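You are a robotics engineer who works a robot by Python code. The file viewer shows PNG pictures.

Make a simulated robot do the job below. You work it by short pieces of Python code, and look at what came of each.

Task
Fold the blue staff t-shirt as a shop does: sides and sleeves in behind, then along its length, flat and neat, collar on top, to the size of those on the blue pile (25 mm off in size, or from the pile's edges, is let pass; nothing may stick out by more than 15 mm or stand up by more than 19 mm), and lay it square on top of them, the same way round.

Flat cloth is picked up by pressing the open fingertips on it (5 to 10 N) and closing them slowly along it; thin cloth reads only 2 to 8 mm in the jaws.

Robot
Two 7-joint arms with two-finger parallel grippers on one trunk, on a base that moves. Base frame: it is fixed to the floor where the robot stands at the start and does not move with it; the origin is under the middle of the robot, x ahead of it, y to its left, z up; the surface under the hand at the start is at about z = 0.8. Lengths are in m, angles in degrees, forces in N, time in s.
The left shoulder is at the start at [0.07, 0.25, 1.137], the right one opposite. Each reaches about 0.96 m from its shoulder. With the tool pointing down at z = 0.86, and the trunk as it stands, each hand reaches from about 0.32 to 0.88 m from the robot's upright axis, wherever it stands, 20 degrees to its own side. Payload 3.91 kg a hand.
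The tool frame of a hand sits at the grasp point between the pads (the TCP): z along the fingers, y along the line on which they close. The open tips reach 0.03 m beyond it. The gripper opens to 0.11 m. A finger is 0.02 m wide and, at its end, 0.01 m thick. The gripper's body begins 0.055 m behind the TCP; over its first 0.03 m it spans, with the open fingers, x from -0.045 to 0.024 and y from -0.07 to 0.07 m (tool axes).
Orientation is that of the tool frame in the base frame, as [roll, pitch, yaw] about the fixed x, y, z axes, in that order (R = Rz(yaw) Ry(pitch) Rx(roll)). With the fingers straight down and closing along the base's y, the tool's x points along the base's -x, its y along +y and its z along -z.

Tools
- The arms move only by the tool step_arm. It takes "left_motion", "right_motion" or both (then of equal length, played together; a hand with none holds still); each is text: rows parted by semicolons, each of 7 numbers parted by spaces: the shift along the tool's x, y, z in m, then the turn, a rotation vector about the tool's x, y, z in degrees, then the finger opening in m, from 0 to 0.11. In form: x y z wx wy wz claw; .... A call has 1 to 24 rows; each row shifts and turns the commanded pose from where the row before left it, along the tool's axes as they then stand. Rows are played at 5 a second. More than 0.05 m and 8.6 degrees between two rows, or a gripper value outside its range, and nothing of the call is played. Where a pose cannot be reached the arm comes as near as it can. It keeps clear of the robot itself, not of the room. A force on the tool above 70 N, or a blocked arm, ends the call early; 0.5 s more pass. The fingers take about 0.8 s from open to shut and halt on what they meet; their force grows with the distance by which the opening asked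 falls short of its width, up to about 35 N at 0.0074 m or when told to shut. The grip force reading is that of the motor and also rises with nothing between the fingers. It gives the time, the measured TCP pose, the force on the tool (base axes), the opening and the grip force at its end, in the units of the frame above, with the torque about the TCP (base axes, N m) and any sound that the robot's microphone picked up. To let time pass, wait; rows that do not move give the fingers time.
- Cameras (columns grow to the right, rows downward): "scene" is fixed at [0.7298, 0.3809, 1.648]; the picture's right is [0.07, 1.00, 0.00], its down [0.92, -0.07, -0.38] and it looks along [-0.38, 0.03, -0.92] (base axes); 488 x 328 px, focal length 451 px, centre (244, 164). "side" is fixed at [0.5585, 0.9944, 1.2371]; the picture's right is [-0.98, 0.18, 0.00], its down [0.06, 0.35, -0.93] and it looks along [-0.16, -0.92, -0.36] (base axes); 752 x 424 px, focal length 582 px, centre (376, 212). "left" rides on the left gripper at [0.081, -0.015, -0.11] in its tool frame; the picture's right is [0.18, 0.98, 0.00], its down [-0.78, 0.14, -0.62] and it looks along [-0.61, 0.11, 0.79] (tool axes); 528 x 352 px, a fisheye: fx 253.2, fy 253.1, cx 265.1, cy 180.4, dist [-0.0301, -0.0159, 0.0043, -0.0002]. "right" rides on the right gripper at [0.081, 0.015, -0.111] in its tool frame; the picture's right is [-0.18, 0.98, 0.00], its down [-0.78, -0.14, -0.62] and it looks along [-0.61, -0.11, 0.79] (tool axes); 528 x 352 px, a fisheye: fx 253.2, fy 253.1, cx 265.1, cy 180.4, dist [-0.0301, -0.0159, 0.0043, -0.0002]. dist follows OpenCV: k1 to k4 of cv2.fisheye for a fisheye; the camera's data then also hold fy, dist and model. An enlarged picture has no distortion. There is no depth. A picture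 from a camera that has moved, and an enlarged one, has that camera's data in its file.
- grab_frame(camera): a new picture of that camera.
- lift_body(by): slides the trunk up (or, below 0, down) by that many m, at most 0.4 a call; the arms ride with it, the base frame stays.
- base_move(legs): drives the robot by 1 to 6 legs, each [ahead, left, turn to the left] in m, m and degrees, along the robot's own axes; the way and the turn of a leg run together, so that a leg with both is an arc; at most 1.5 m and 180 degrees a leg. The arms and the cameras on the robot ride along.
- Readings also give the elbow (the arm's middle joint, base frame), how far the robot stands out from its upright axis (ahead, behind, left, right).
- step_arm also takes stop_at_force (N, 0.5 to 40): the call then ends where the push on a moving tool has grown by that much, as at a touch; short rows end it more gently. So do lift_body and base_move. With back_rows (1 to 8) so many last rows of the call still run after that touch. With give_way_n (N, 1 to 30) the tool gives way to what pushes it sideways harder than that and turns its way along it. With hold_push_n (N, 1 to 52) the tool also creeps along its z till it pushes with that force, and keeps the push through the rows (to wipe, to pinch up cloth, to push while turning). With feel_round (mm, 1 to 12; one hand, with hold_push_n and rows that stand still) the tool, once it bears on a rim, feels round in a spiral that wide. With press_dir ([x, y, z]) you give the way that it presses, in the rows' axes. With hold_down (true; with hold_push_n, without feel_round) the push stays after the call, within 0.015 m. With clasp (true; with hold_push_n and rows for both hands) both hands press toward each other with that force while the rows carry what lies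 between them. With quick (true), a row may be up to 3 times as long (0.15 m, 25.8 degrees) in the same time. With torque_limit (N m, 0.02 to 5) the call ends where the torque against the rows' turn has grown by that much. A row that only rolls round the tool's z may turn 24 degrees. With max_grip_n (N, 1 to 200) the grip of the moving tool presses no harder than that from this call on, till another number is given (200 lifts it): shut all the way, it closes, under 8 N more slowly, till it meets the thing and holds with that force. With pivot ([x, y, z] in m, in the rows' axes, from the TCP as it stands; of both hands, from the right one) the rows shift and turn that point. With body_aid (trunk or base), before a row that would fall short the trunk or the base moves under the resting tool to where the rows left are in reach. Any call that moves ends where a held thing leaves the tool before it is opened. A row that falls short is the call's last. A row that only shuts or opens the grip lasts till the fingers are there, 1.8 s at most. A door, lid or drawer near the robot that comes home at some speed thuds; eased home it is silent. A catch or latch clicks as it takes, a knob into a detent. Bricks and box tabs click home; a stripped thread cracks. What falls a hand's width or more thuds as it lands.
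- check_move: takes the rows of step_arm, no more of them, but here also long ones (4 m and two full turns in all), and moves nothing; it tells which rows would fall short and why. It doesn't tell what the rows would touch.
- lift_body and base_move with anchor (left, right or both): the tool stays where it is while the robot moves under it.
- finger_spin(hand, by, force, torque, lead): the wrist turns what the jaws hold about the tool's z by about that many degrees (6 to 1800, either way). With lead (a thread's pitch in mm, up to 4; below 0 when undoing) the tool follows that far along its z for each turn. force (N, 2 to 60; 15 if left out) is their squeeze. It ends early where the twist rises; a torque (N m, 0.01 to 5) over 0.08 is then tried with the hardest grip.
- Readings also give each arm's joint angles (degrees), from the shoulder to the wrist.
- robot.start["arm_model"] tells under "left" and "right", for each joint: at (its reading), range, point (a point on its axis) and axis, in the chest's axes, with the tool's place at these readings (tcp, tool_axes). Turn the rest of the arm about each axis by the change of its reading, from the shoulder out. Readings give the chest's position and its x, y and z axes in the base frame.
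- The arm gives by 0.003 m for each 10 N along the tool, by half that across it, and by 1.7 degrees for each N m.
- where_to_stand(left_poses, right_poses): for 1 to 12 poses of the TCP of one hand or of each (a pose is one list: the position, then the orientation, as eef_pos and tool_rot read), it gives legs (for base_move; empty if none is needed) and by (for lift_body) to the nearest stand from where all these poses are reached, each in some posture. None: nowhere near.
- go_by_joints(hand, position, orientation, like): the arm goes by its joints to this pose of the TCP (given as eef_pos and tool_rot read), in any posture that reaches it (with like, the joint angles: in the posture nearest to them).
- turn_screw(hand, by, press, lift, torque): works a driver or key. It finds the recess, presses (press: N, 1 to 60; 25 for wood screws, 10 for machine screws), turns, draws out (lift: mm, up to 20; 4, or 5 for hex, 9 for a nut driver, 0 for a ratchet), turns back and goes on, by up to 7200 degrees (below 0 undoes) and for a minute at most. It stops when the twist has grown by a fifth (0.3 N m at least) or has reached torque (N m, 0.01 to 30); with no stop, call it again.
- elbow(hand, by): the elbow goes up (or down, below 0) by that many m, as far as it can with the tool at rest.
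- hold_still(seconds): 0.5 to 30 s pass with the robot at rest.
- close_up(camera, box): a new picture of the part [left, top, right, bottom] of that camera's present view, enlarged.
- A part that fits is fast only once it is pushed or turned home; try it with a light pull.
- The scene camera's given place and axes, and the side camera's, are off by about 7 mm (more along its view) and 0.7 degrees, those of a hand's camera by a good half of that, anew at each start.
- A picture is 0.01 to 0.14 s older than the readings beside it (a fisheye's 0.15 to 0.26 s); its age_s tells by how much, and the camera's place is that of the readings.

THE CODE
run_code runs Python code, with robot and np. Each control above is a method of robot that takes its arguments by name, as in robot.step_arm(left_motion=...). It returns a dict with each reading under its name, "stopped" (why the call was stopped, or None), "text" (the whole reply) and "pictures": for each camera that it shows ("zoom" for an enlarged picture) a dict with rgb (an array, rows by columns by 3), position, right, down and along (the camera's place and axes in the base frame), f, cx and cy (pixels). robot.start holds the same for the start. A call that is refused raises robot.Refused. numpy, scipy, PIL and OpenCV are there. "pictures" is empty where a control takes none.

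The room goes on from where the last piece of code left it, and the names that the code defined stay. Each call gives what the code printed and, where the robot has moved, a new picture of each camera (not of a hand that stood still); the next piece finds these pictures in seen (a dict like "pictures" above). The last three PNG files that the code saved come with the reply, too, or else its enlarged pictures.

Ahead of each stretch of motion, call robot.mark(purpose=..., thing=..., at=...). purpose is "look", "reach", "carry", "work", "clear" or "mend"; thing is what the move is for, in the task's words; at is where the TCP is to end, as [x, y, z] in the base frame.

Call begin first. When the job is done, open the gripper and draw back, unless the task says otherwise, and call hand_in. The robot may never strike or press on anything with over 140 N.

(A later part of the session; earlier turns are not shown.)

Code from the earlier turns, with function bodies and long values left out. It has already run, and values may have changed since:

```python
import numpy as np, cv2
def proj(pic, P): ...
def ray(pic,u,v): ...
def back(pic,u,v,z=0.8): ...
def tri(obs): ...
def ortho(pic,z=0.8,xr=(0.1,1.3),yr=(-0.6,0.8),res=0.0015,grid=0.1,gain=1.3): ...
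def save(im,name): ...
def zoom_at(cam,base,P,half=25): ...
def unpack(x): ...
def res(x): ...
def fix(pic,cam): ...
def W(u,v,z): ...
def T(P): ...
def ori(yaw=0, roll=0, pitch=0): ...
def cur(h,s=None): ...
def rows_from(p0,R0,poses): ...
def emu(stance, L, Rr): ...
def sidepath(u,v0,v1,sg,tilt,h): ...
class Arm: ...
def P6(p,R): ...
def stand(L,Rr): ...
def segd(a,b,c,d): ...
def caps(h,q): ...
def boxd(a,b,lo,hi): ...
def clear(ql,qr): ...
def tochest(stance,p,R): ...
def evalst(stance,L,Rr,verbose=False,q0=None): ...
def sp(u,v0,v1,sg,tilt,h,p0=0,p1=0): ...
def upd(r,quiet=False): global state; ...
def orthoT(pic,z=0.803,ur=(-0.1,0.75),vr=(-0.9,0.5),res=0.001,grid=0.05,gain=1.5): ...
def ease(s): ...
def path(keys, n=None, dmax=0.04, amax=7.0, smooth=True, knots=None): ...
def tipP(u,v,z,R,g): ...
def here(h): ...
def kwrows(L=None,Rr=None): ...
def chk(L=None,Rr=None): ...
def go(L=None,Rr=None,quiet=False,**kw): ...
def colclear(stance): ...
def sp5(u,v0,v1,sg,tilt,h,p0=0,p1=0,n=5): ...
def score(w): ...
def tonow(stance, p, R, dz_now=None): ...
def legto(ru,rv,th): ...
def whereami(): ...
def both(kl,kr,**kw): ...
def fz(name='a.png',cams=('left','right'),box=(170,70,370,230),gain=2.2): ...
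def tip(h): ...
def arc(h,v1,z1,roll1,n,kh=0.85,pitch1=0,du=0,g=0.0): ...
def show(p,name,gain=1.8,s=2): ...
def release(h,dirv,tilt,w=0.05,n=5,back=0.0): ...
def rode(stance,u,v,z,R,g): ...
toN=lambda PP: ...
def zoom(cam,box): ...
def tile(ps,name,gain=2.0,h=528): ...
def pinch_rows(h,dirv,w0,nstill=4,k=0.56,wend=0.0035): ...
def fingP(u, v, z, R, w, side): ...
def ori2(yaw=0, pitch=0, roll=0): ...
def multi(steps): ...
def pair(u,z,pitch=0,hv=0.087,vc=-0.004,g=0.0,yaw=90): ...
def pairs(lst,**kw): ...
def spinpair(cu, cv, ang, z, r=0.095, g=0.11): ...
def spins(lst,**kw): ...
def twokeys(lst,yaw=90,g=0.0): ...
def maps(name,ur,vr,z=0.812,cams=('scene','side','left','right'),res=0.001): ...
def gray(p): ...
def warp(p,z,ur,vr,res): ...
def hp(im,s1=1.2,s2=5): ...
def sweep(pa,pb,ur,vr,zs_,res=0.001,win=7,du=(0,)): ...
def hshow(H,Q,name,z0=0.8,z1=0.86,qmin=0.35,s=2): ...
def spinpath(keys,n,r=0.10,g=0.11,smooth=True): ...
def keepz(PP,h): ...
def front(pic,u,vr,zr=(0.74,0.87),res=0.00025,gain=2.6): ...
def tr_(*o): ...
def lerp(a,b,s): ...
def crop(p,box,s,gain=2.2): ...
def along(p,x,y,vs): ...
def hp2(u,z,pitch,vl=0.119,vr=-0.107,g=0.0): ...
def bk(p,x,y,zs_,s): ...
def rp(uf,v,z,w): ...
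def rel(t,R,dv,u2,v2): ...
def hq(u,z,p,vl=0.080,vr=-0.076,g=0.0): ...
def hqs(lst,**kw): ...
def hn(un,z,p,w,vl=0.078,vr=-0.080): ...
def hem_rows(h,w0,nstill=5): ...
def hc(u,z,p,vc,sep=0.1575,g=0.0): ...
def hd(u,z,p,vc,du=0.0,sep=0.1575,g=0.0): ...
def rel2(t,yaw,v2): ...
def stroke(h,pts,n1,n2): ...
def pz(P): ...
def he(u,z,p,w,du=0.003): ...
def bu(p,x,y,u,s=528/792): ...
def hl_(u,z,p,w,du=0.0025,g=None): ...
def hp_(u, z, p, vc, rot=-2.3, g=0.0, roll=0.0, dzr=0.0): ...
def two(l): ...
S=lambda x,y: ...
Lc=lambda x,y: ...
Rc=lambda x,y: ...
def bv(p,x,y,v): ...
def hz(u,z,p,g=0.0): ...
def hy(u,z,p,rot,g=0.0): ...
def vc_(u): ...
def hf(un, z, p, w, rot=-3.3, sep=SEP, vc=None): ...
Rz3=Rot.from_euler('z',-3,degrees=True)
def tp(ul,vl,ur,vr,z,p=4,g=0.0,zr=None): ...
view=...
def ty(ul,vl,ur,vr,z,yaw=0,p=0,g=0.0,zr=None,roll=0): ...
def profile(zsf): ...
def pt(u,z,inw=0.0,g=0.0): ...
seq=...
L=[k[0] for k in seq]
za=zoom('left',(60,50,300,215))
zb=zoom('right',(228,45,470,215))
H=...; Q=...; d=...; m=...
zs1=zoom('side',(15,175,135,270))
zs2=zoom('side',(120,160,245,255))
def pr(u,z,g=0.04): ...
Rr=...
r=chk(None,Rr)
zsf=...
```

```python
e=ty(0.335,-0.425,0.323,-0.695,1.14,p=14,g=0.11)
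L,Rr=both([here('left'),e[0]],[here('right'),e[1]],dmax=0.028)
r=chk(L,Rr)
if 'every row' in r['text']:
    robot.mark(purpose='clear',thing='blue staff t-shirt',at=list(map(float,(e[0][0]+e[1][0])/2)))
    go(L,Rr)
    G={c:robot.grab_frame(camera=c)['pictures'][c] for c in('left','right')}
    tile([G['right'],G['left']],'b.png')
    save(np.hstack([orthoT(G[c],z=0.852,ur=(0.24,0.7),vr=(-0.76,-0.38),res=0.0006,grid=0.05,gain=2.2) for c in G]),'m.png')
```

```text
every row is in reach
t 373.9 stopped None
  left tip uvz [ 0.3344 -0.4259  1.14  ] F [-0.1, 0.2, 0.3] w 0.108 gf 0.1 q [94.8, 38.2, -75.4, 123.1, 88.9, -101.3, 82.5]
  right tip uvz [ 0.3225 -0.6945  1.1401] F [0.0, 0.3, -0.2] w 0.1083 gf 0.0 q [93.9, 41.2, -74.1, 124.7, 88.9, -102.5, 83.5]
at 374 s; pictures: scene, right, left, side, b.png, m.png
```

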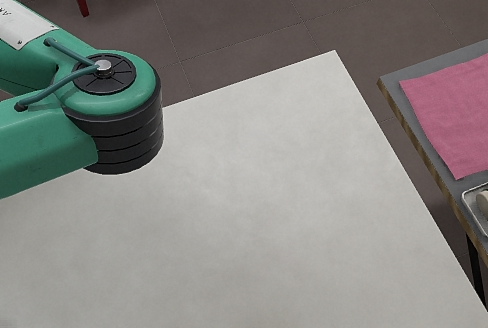

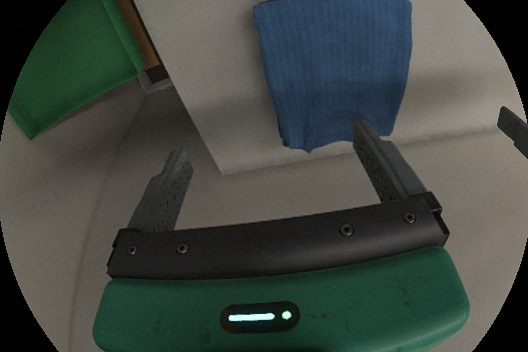

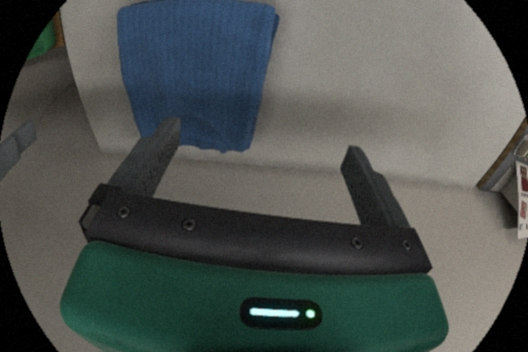

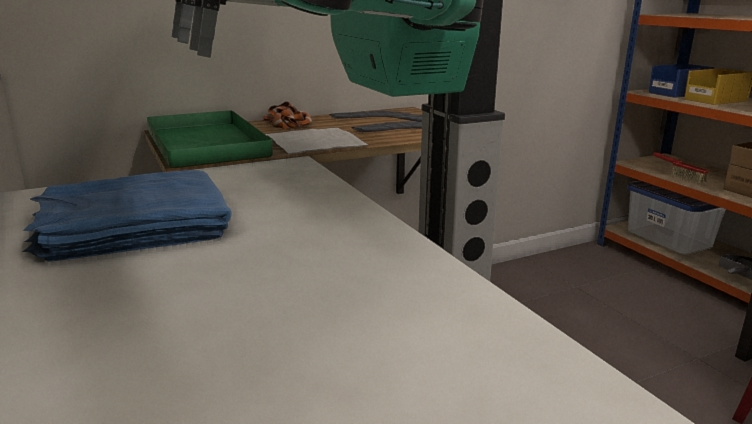

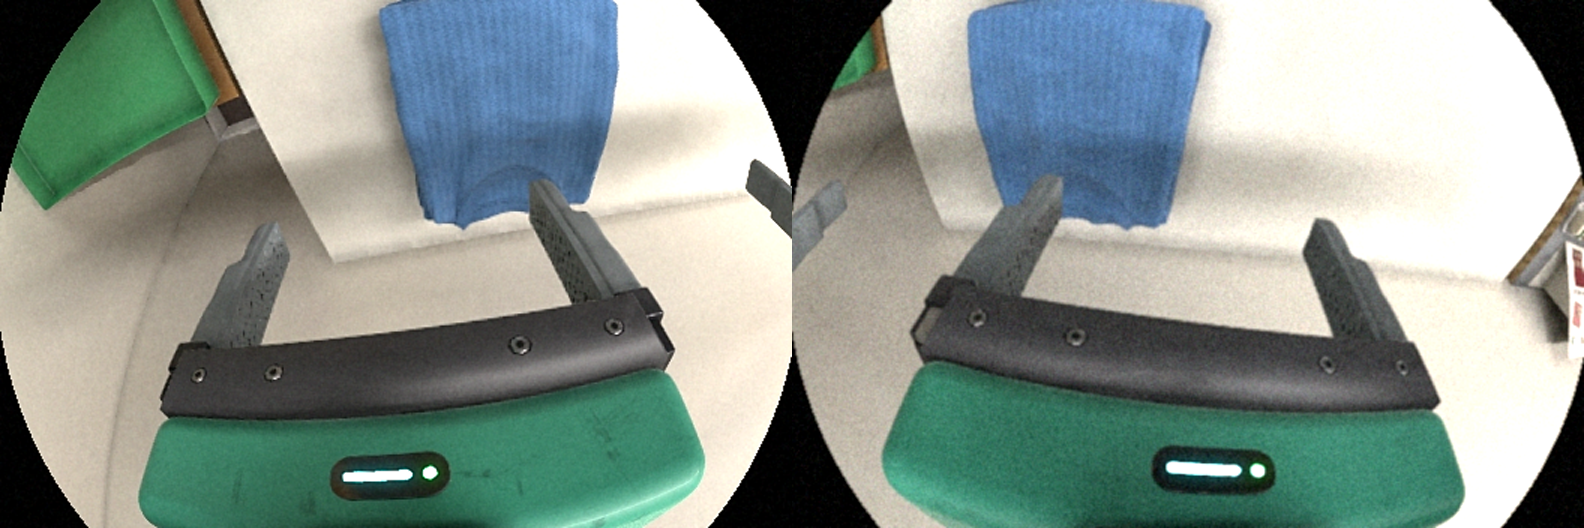

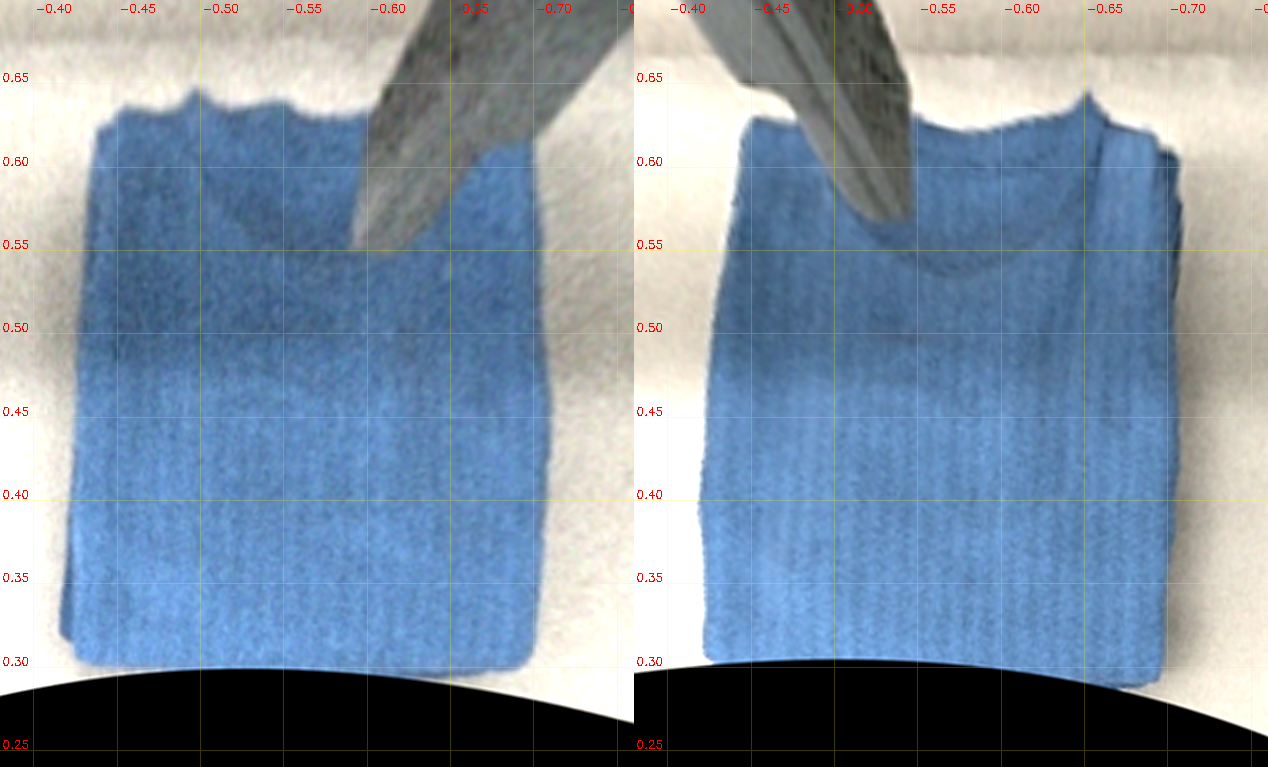

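```python
zr1=zoom('right',(262,100,322,160)); zl1=zoom('left',(210,100,270,160))
def om(p,z,vr): return orthoT(p,z=z,ur=(0.50,0.67),vr=vr,res=0.00022,grid=0.01,gain=3.0)
save(np.hstack([om(zl1,0.85,(-0.51,-0.41)),om(zr1,0.85,(-0.74,-0.64))]),'m.png')
print(T(zl1['position']),T(zr1['position']))
za=zoom('left',(110,0,290,160)); zb=zoom('right',(245,0,420,160))
H,Q,d,m=sweep(za,zb,(0.30,0.66),(-0.72,-0.41),np.arange(0.825,0.885,0.001),win=8,du=(-0.010,-0.008,-0.006,-0.004,-0.002,0))
print(d,m); hshow(H,Q,'h.png',z0=0.83,z1=0.88,s=2,qmin=0.3)
tile([zb,za],'b.png',gain=2.6,h=792)
```

```text
[ 0.22215941 -0.43519028  1.2575    ] [ 0.21186509 -0.67274928  1.2582    ]
-0.006 0.6175415
at 374 s; pictures: m.png, h.png, b.png
```

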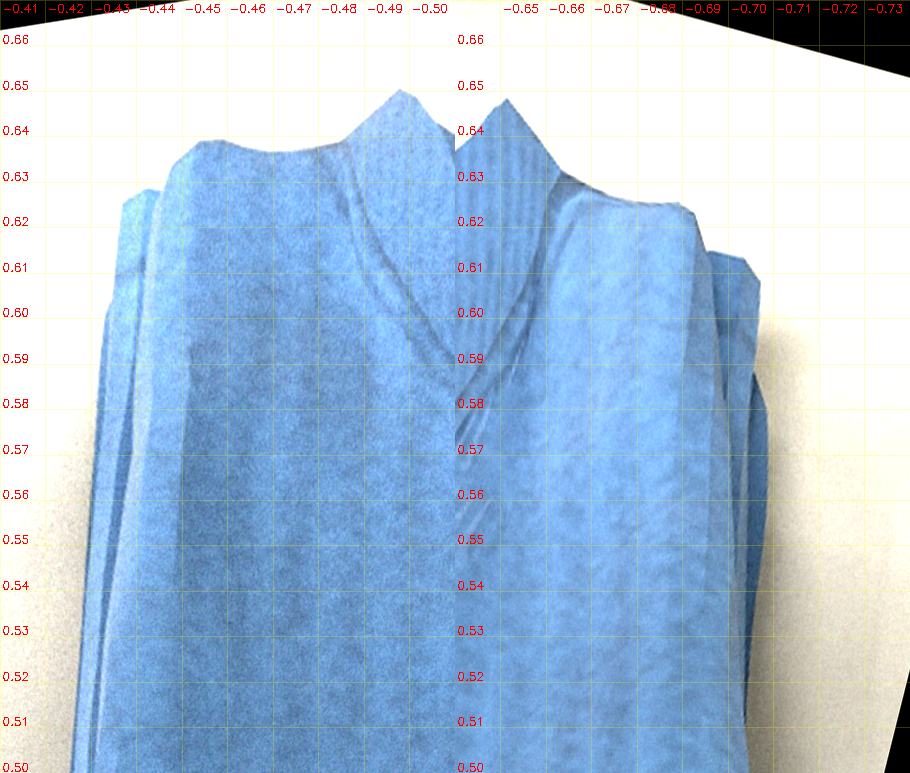

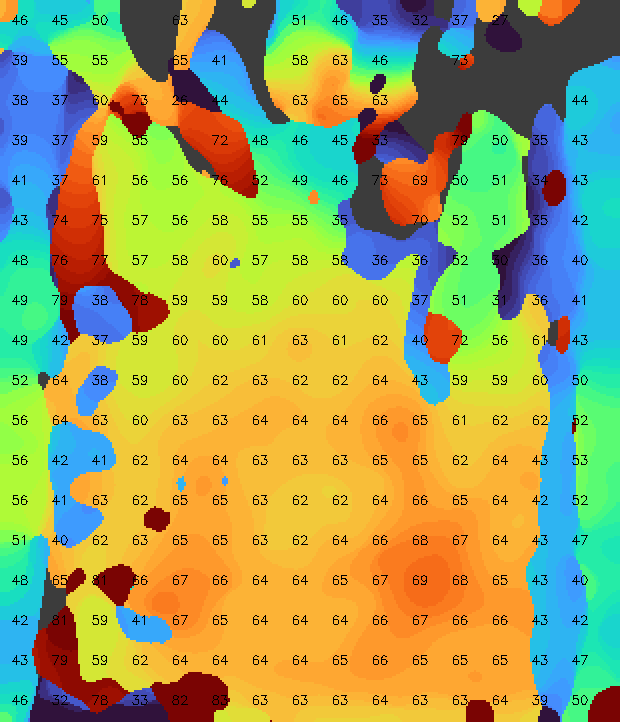

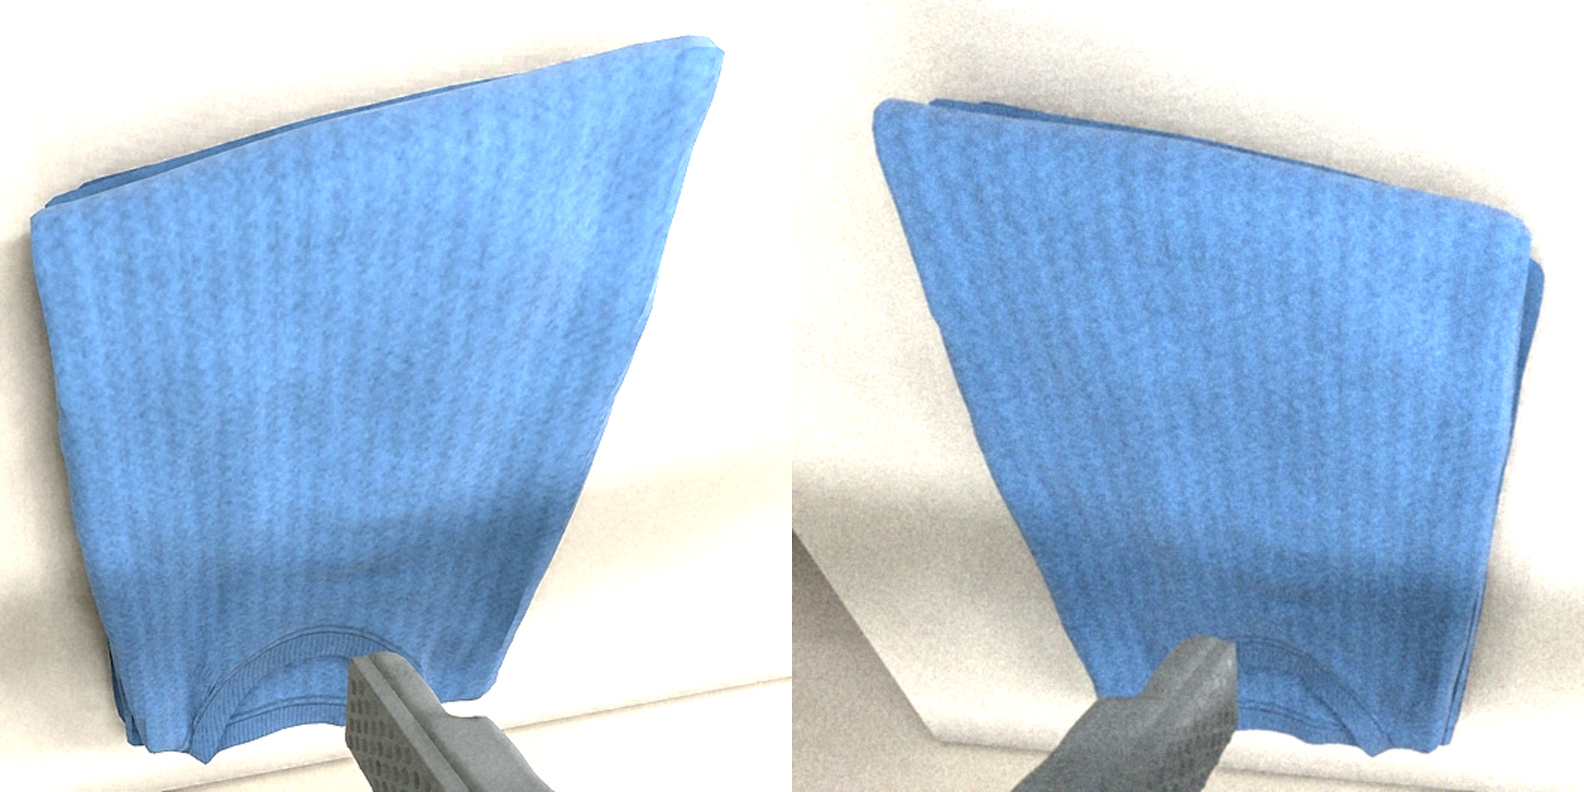

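Request:
hand_in()

```text
Handed in.
```

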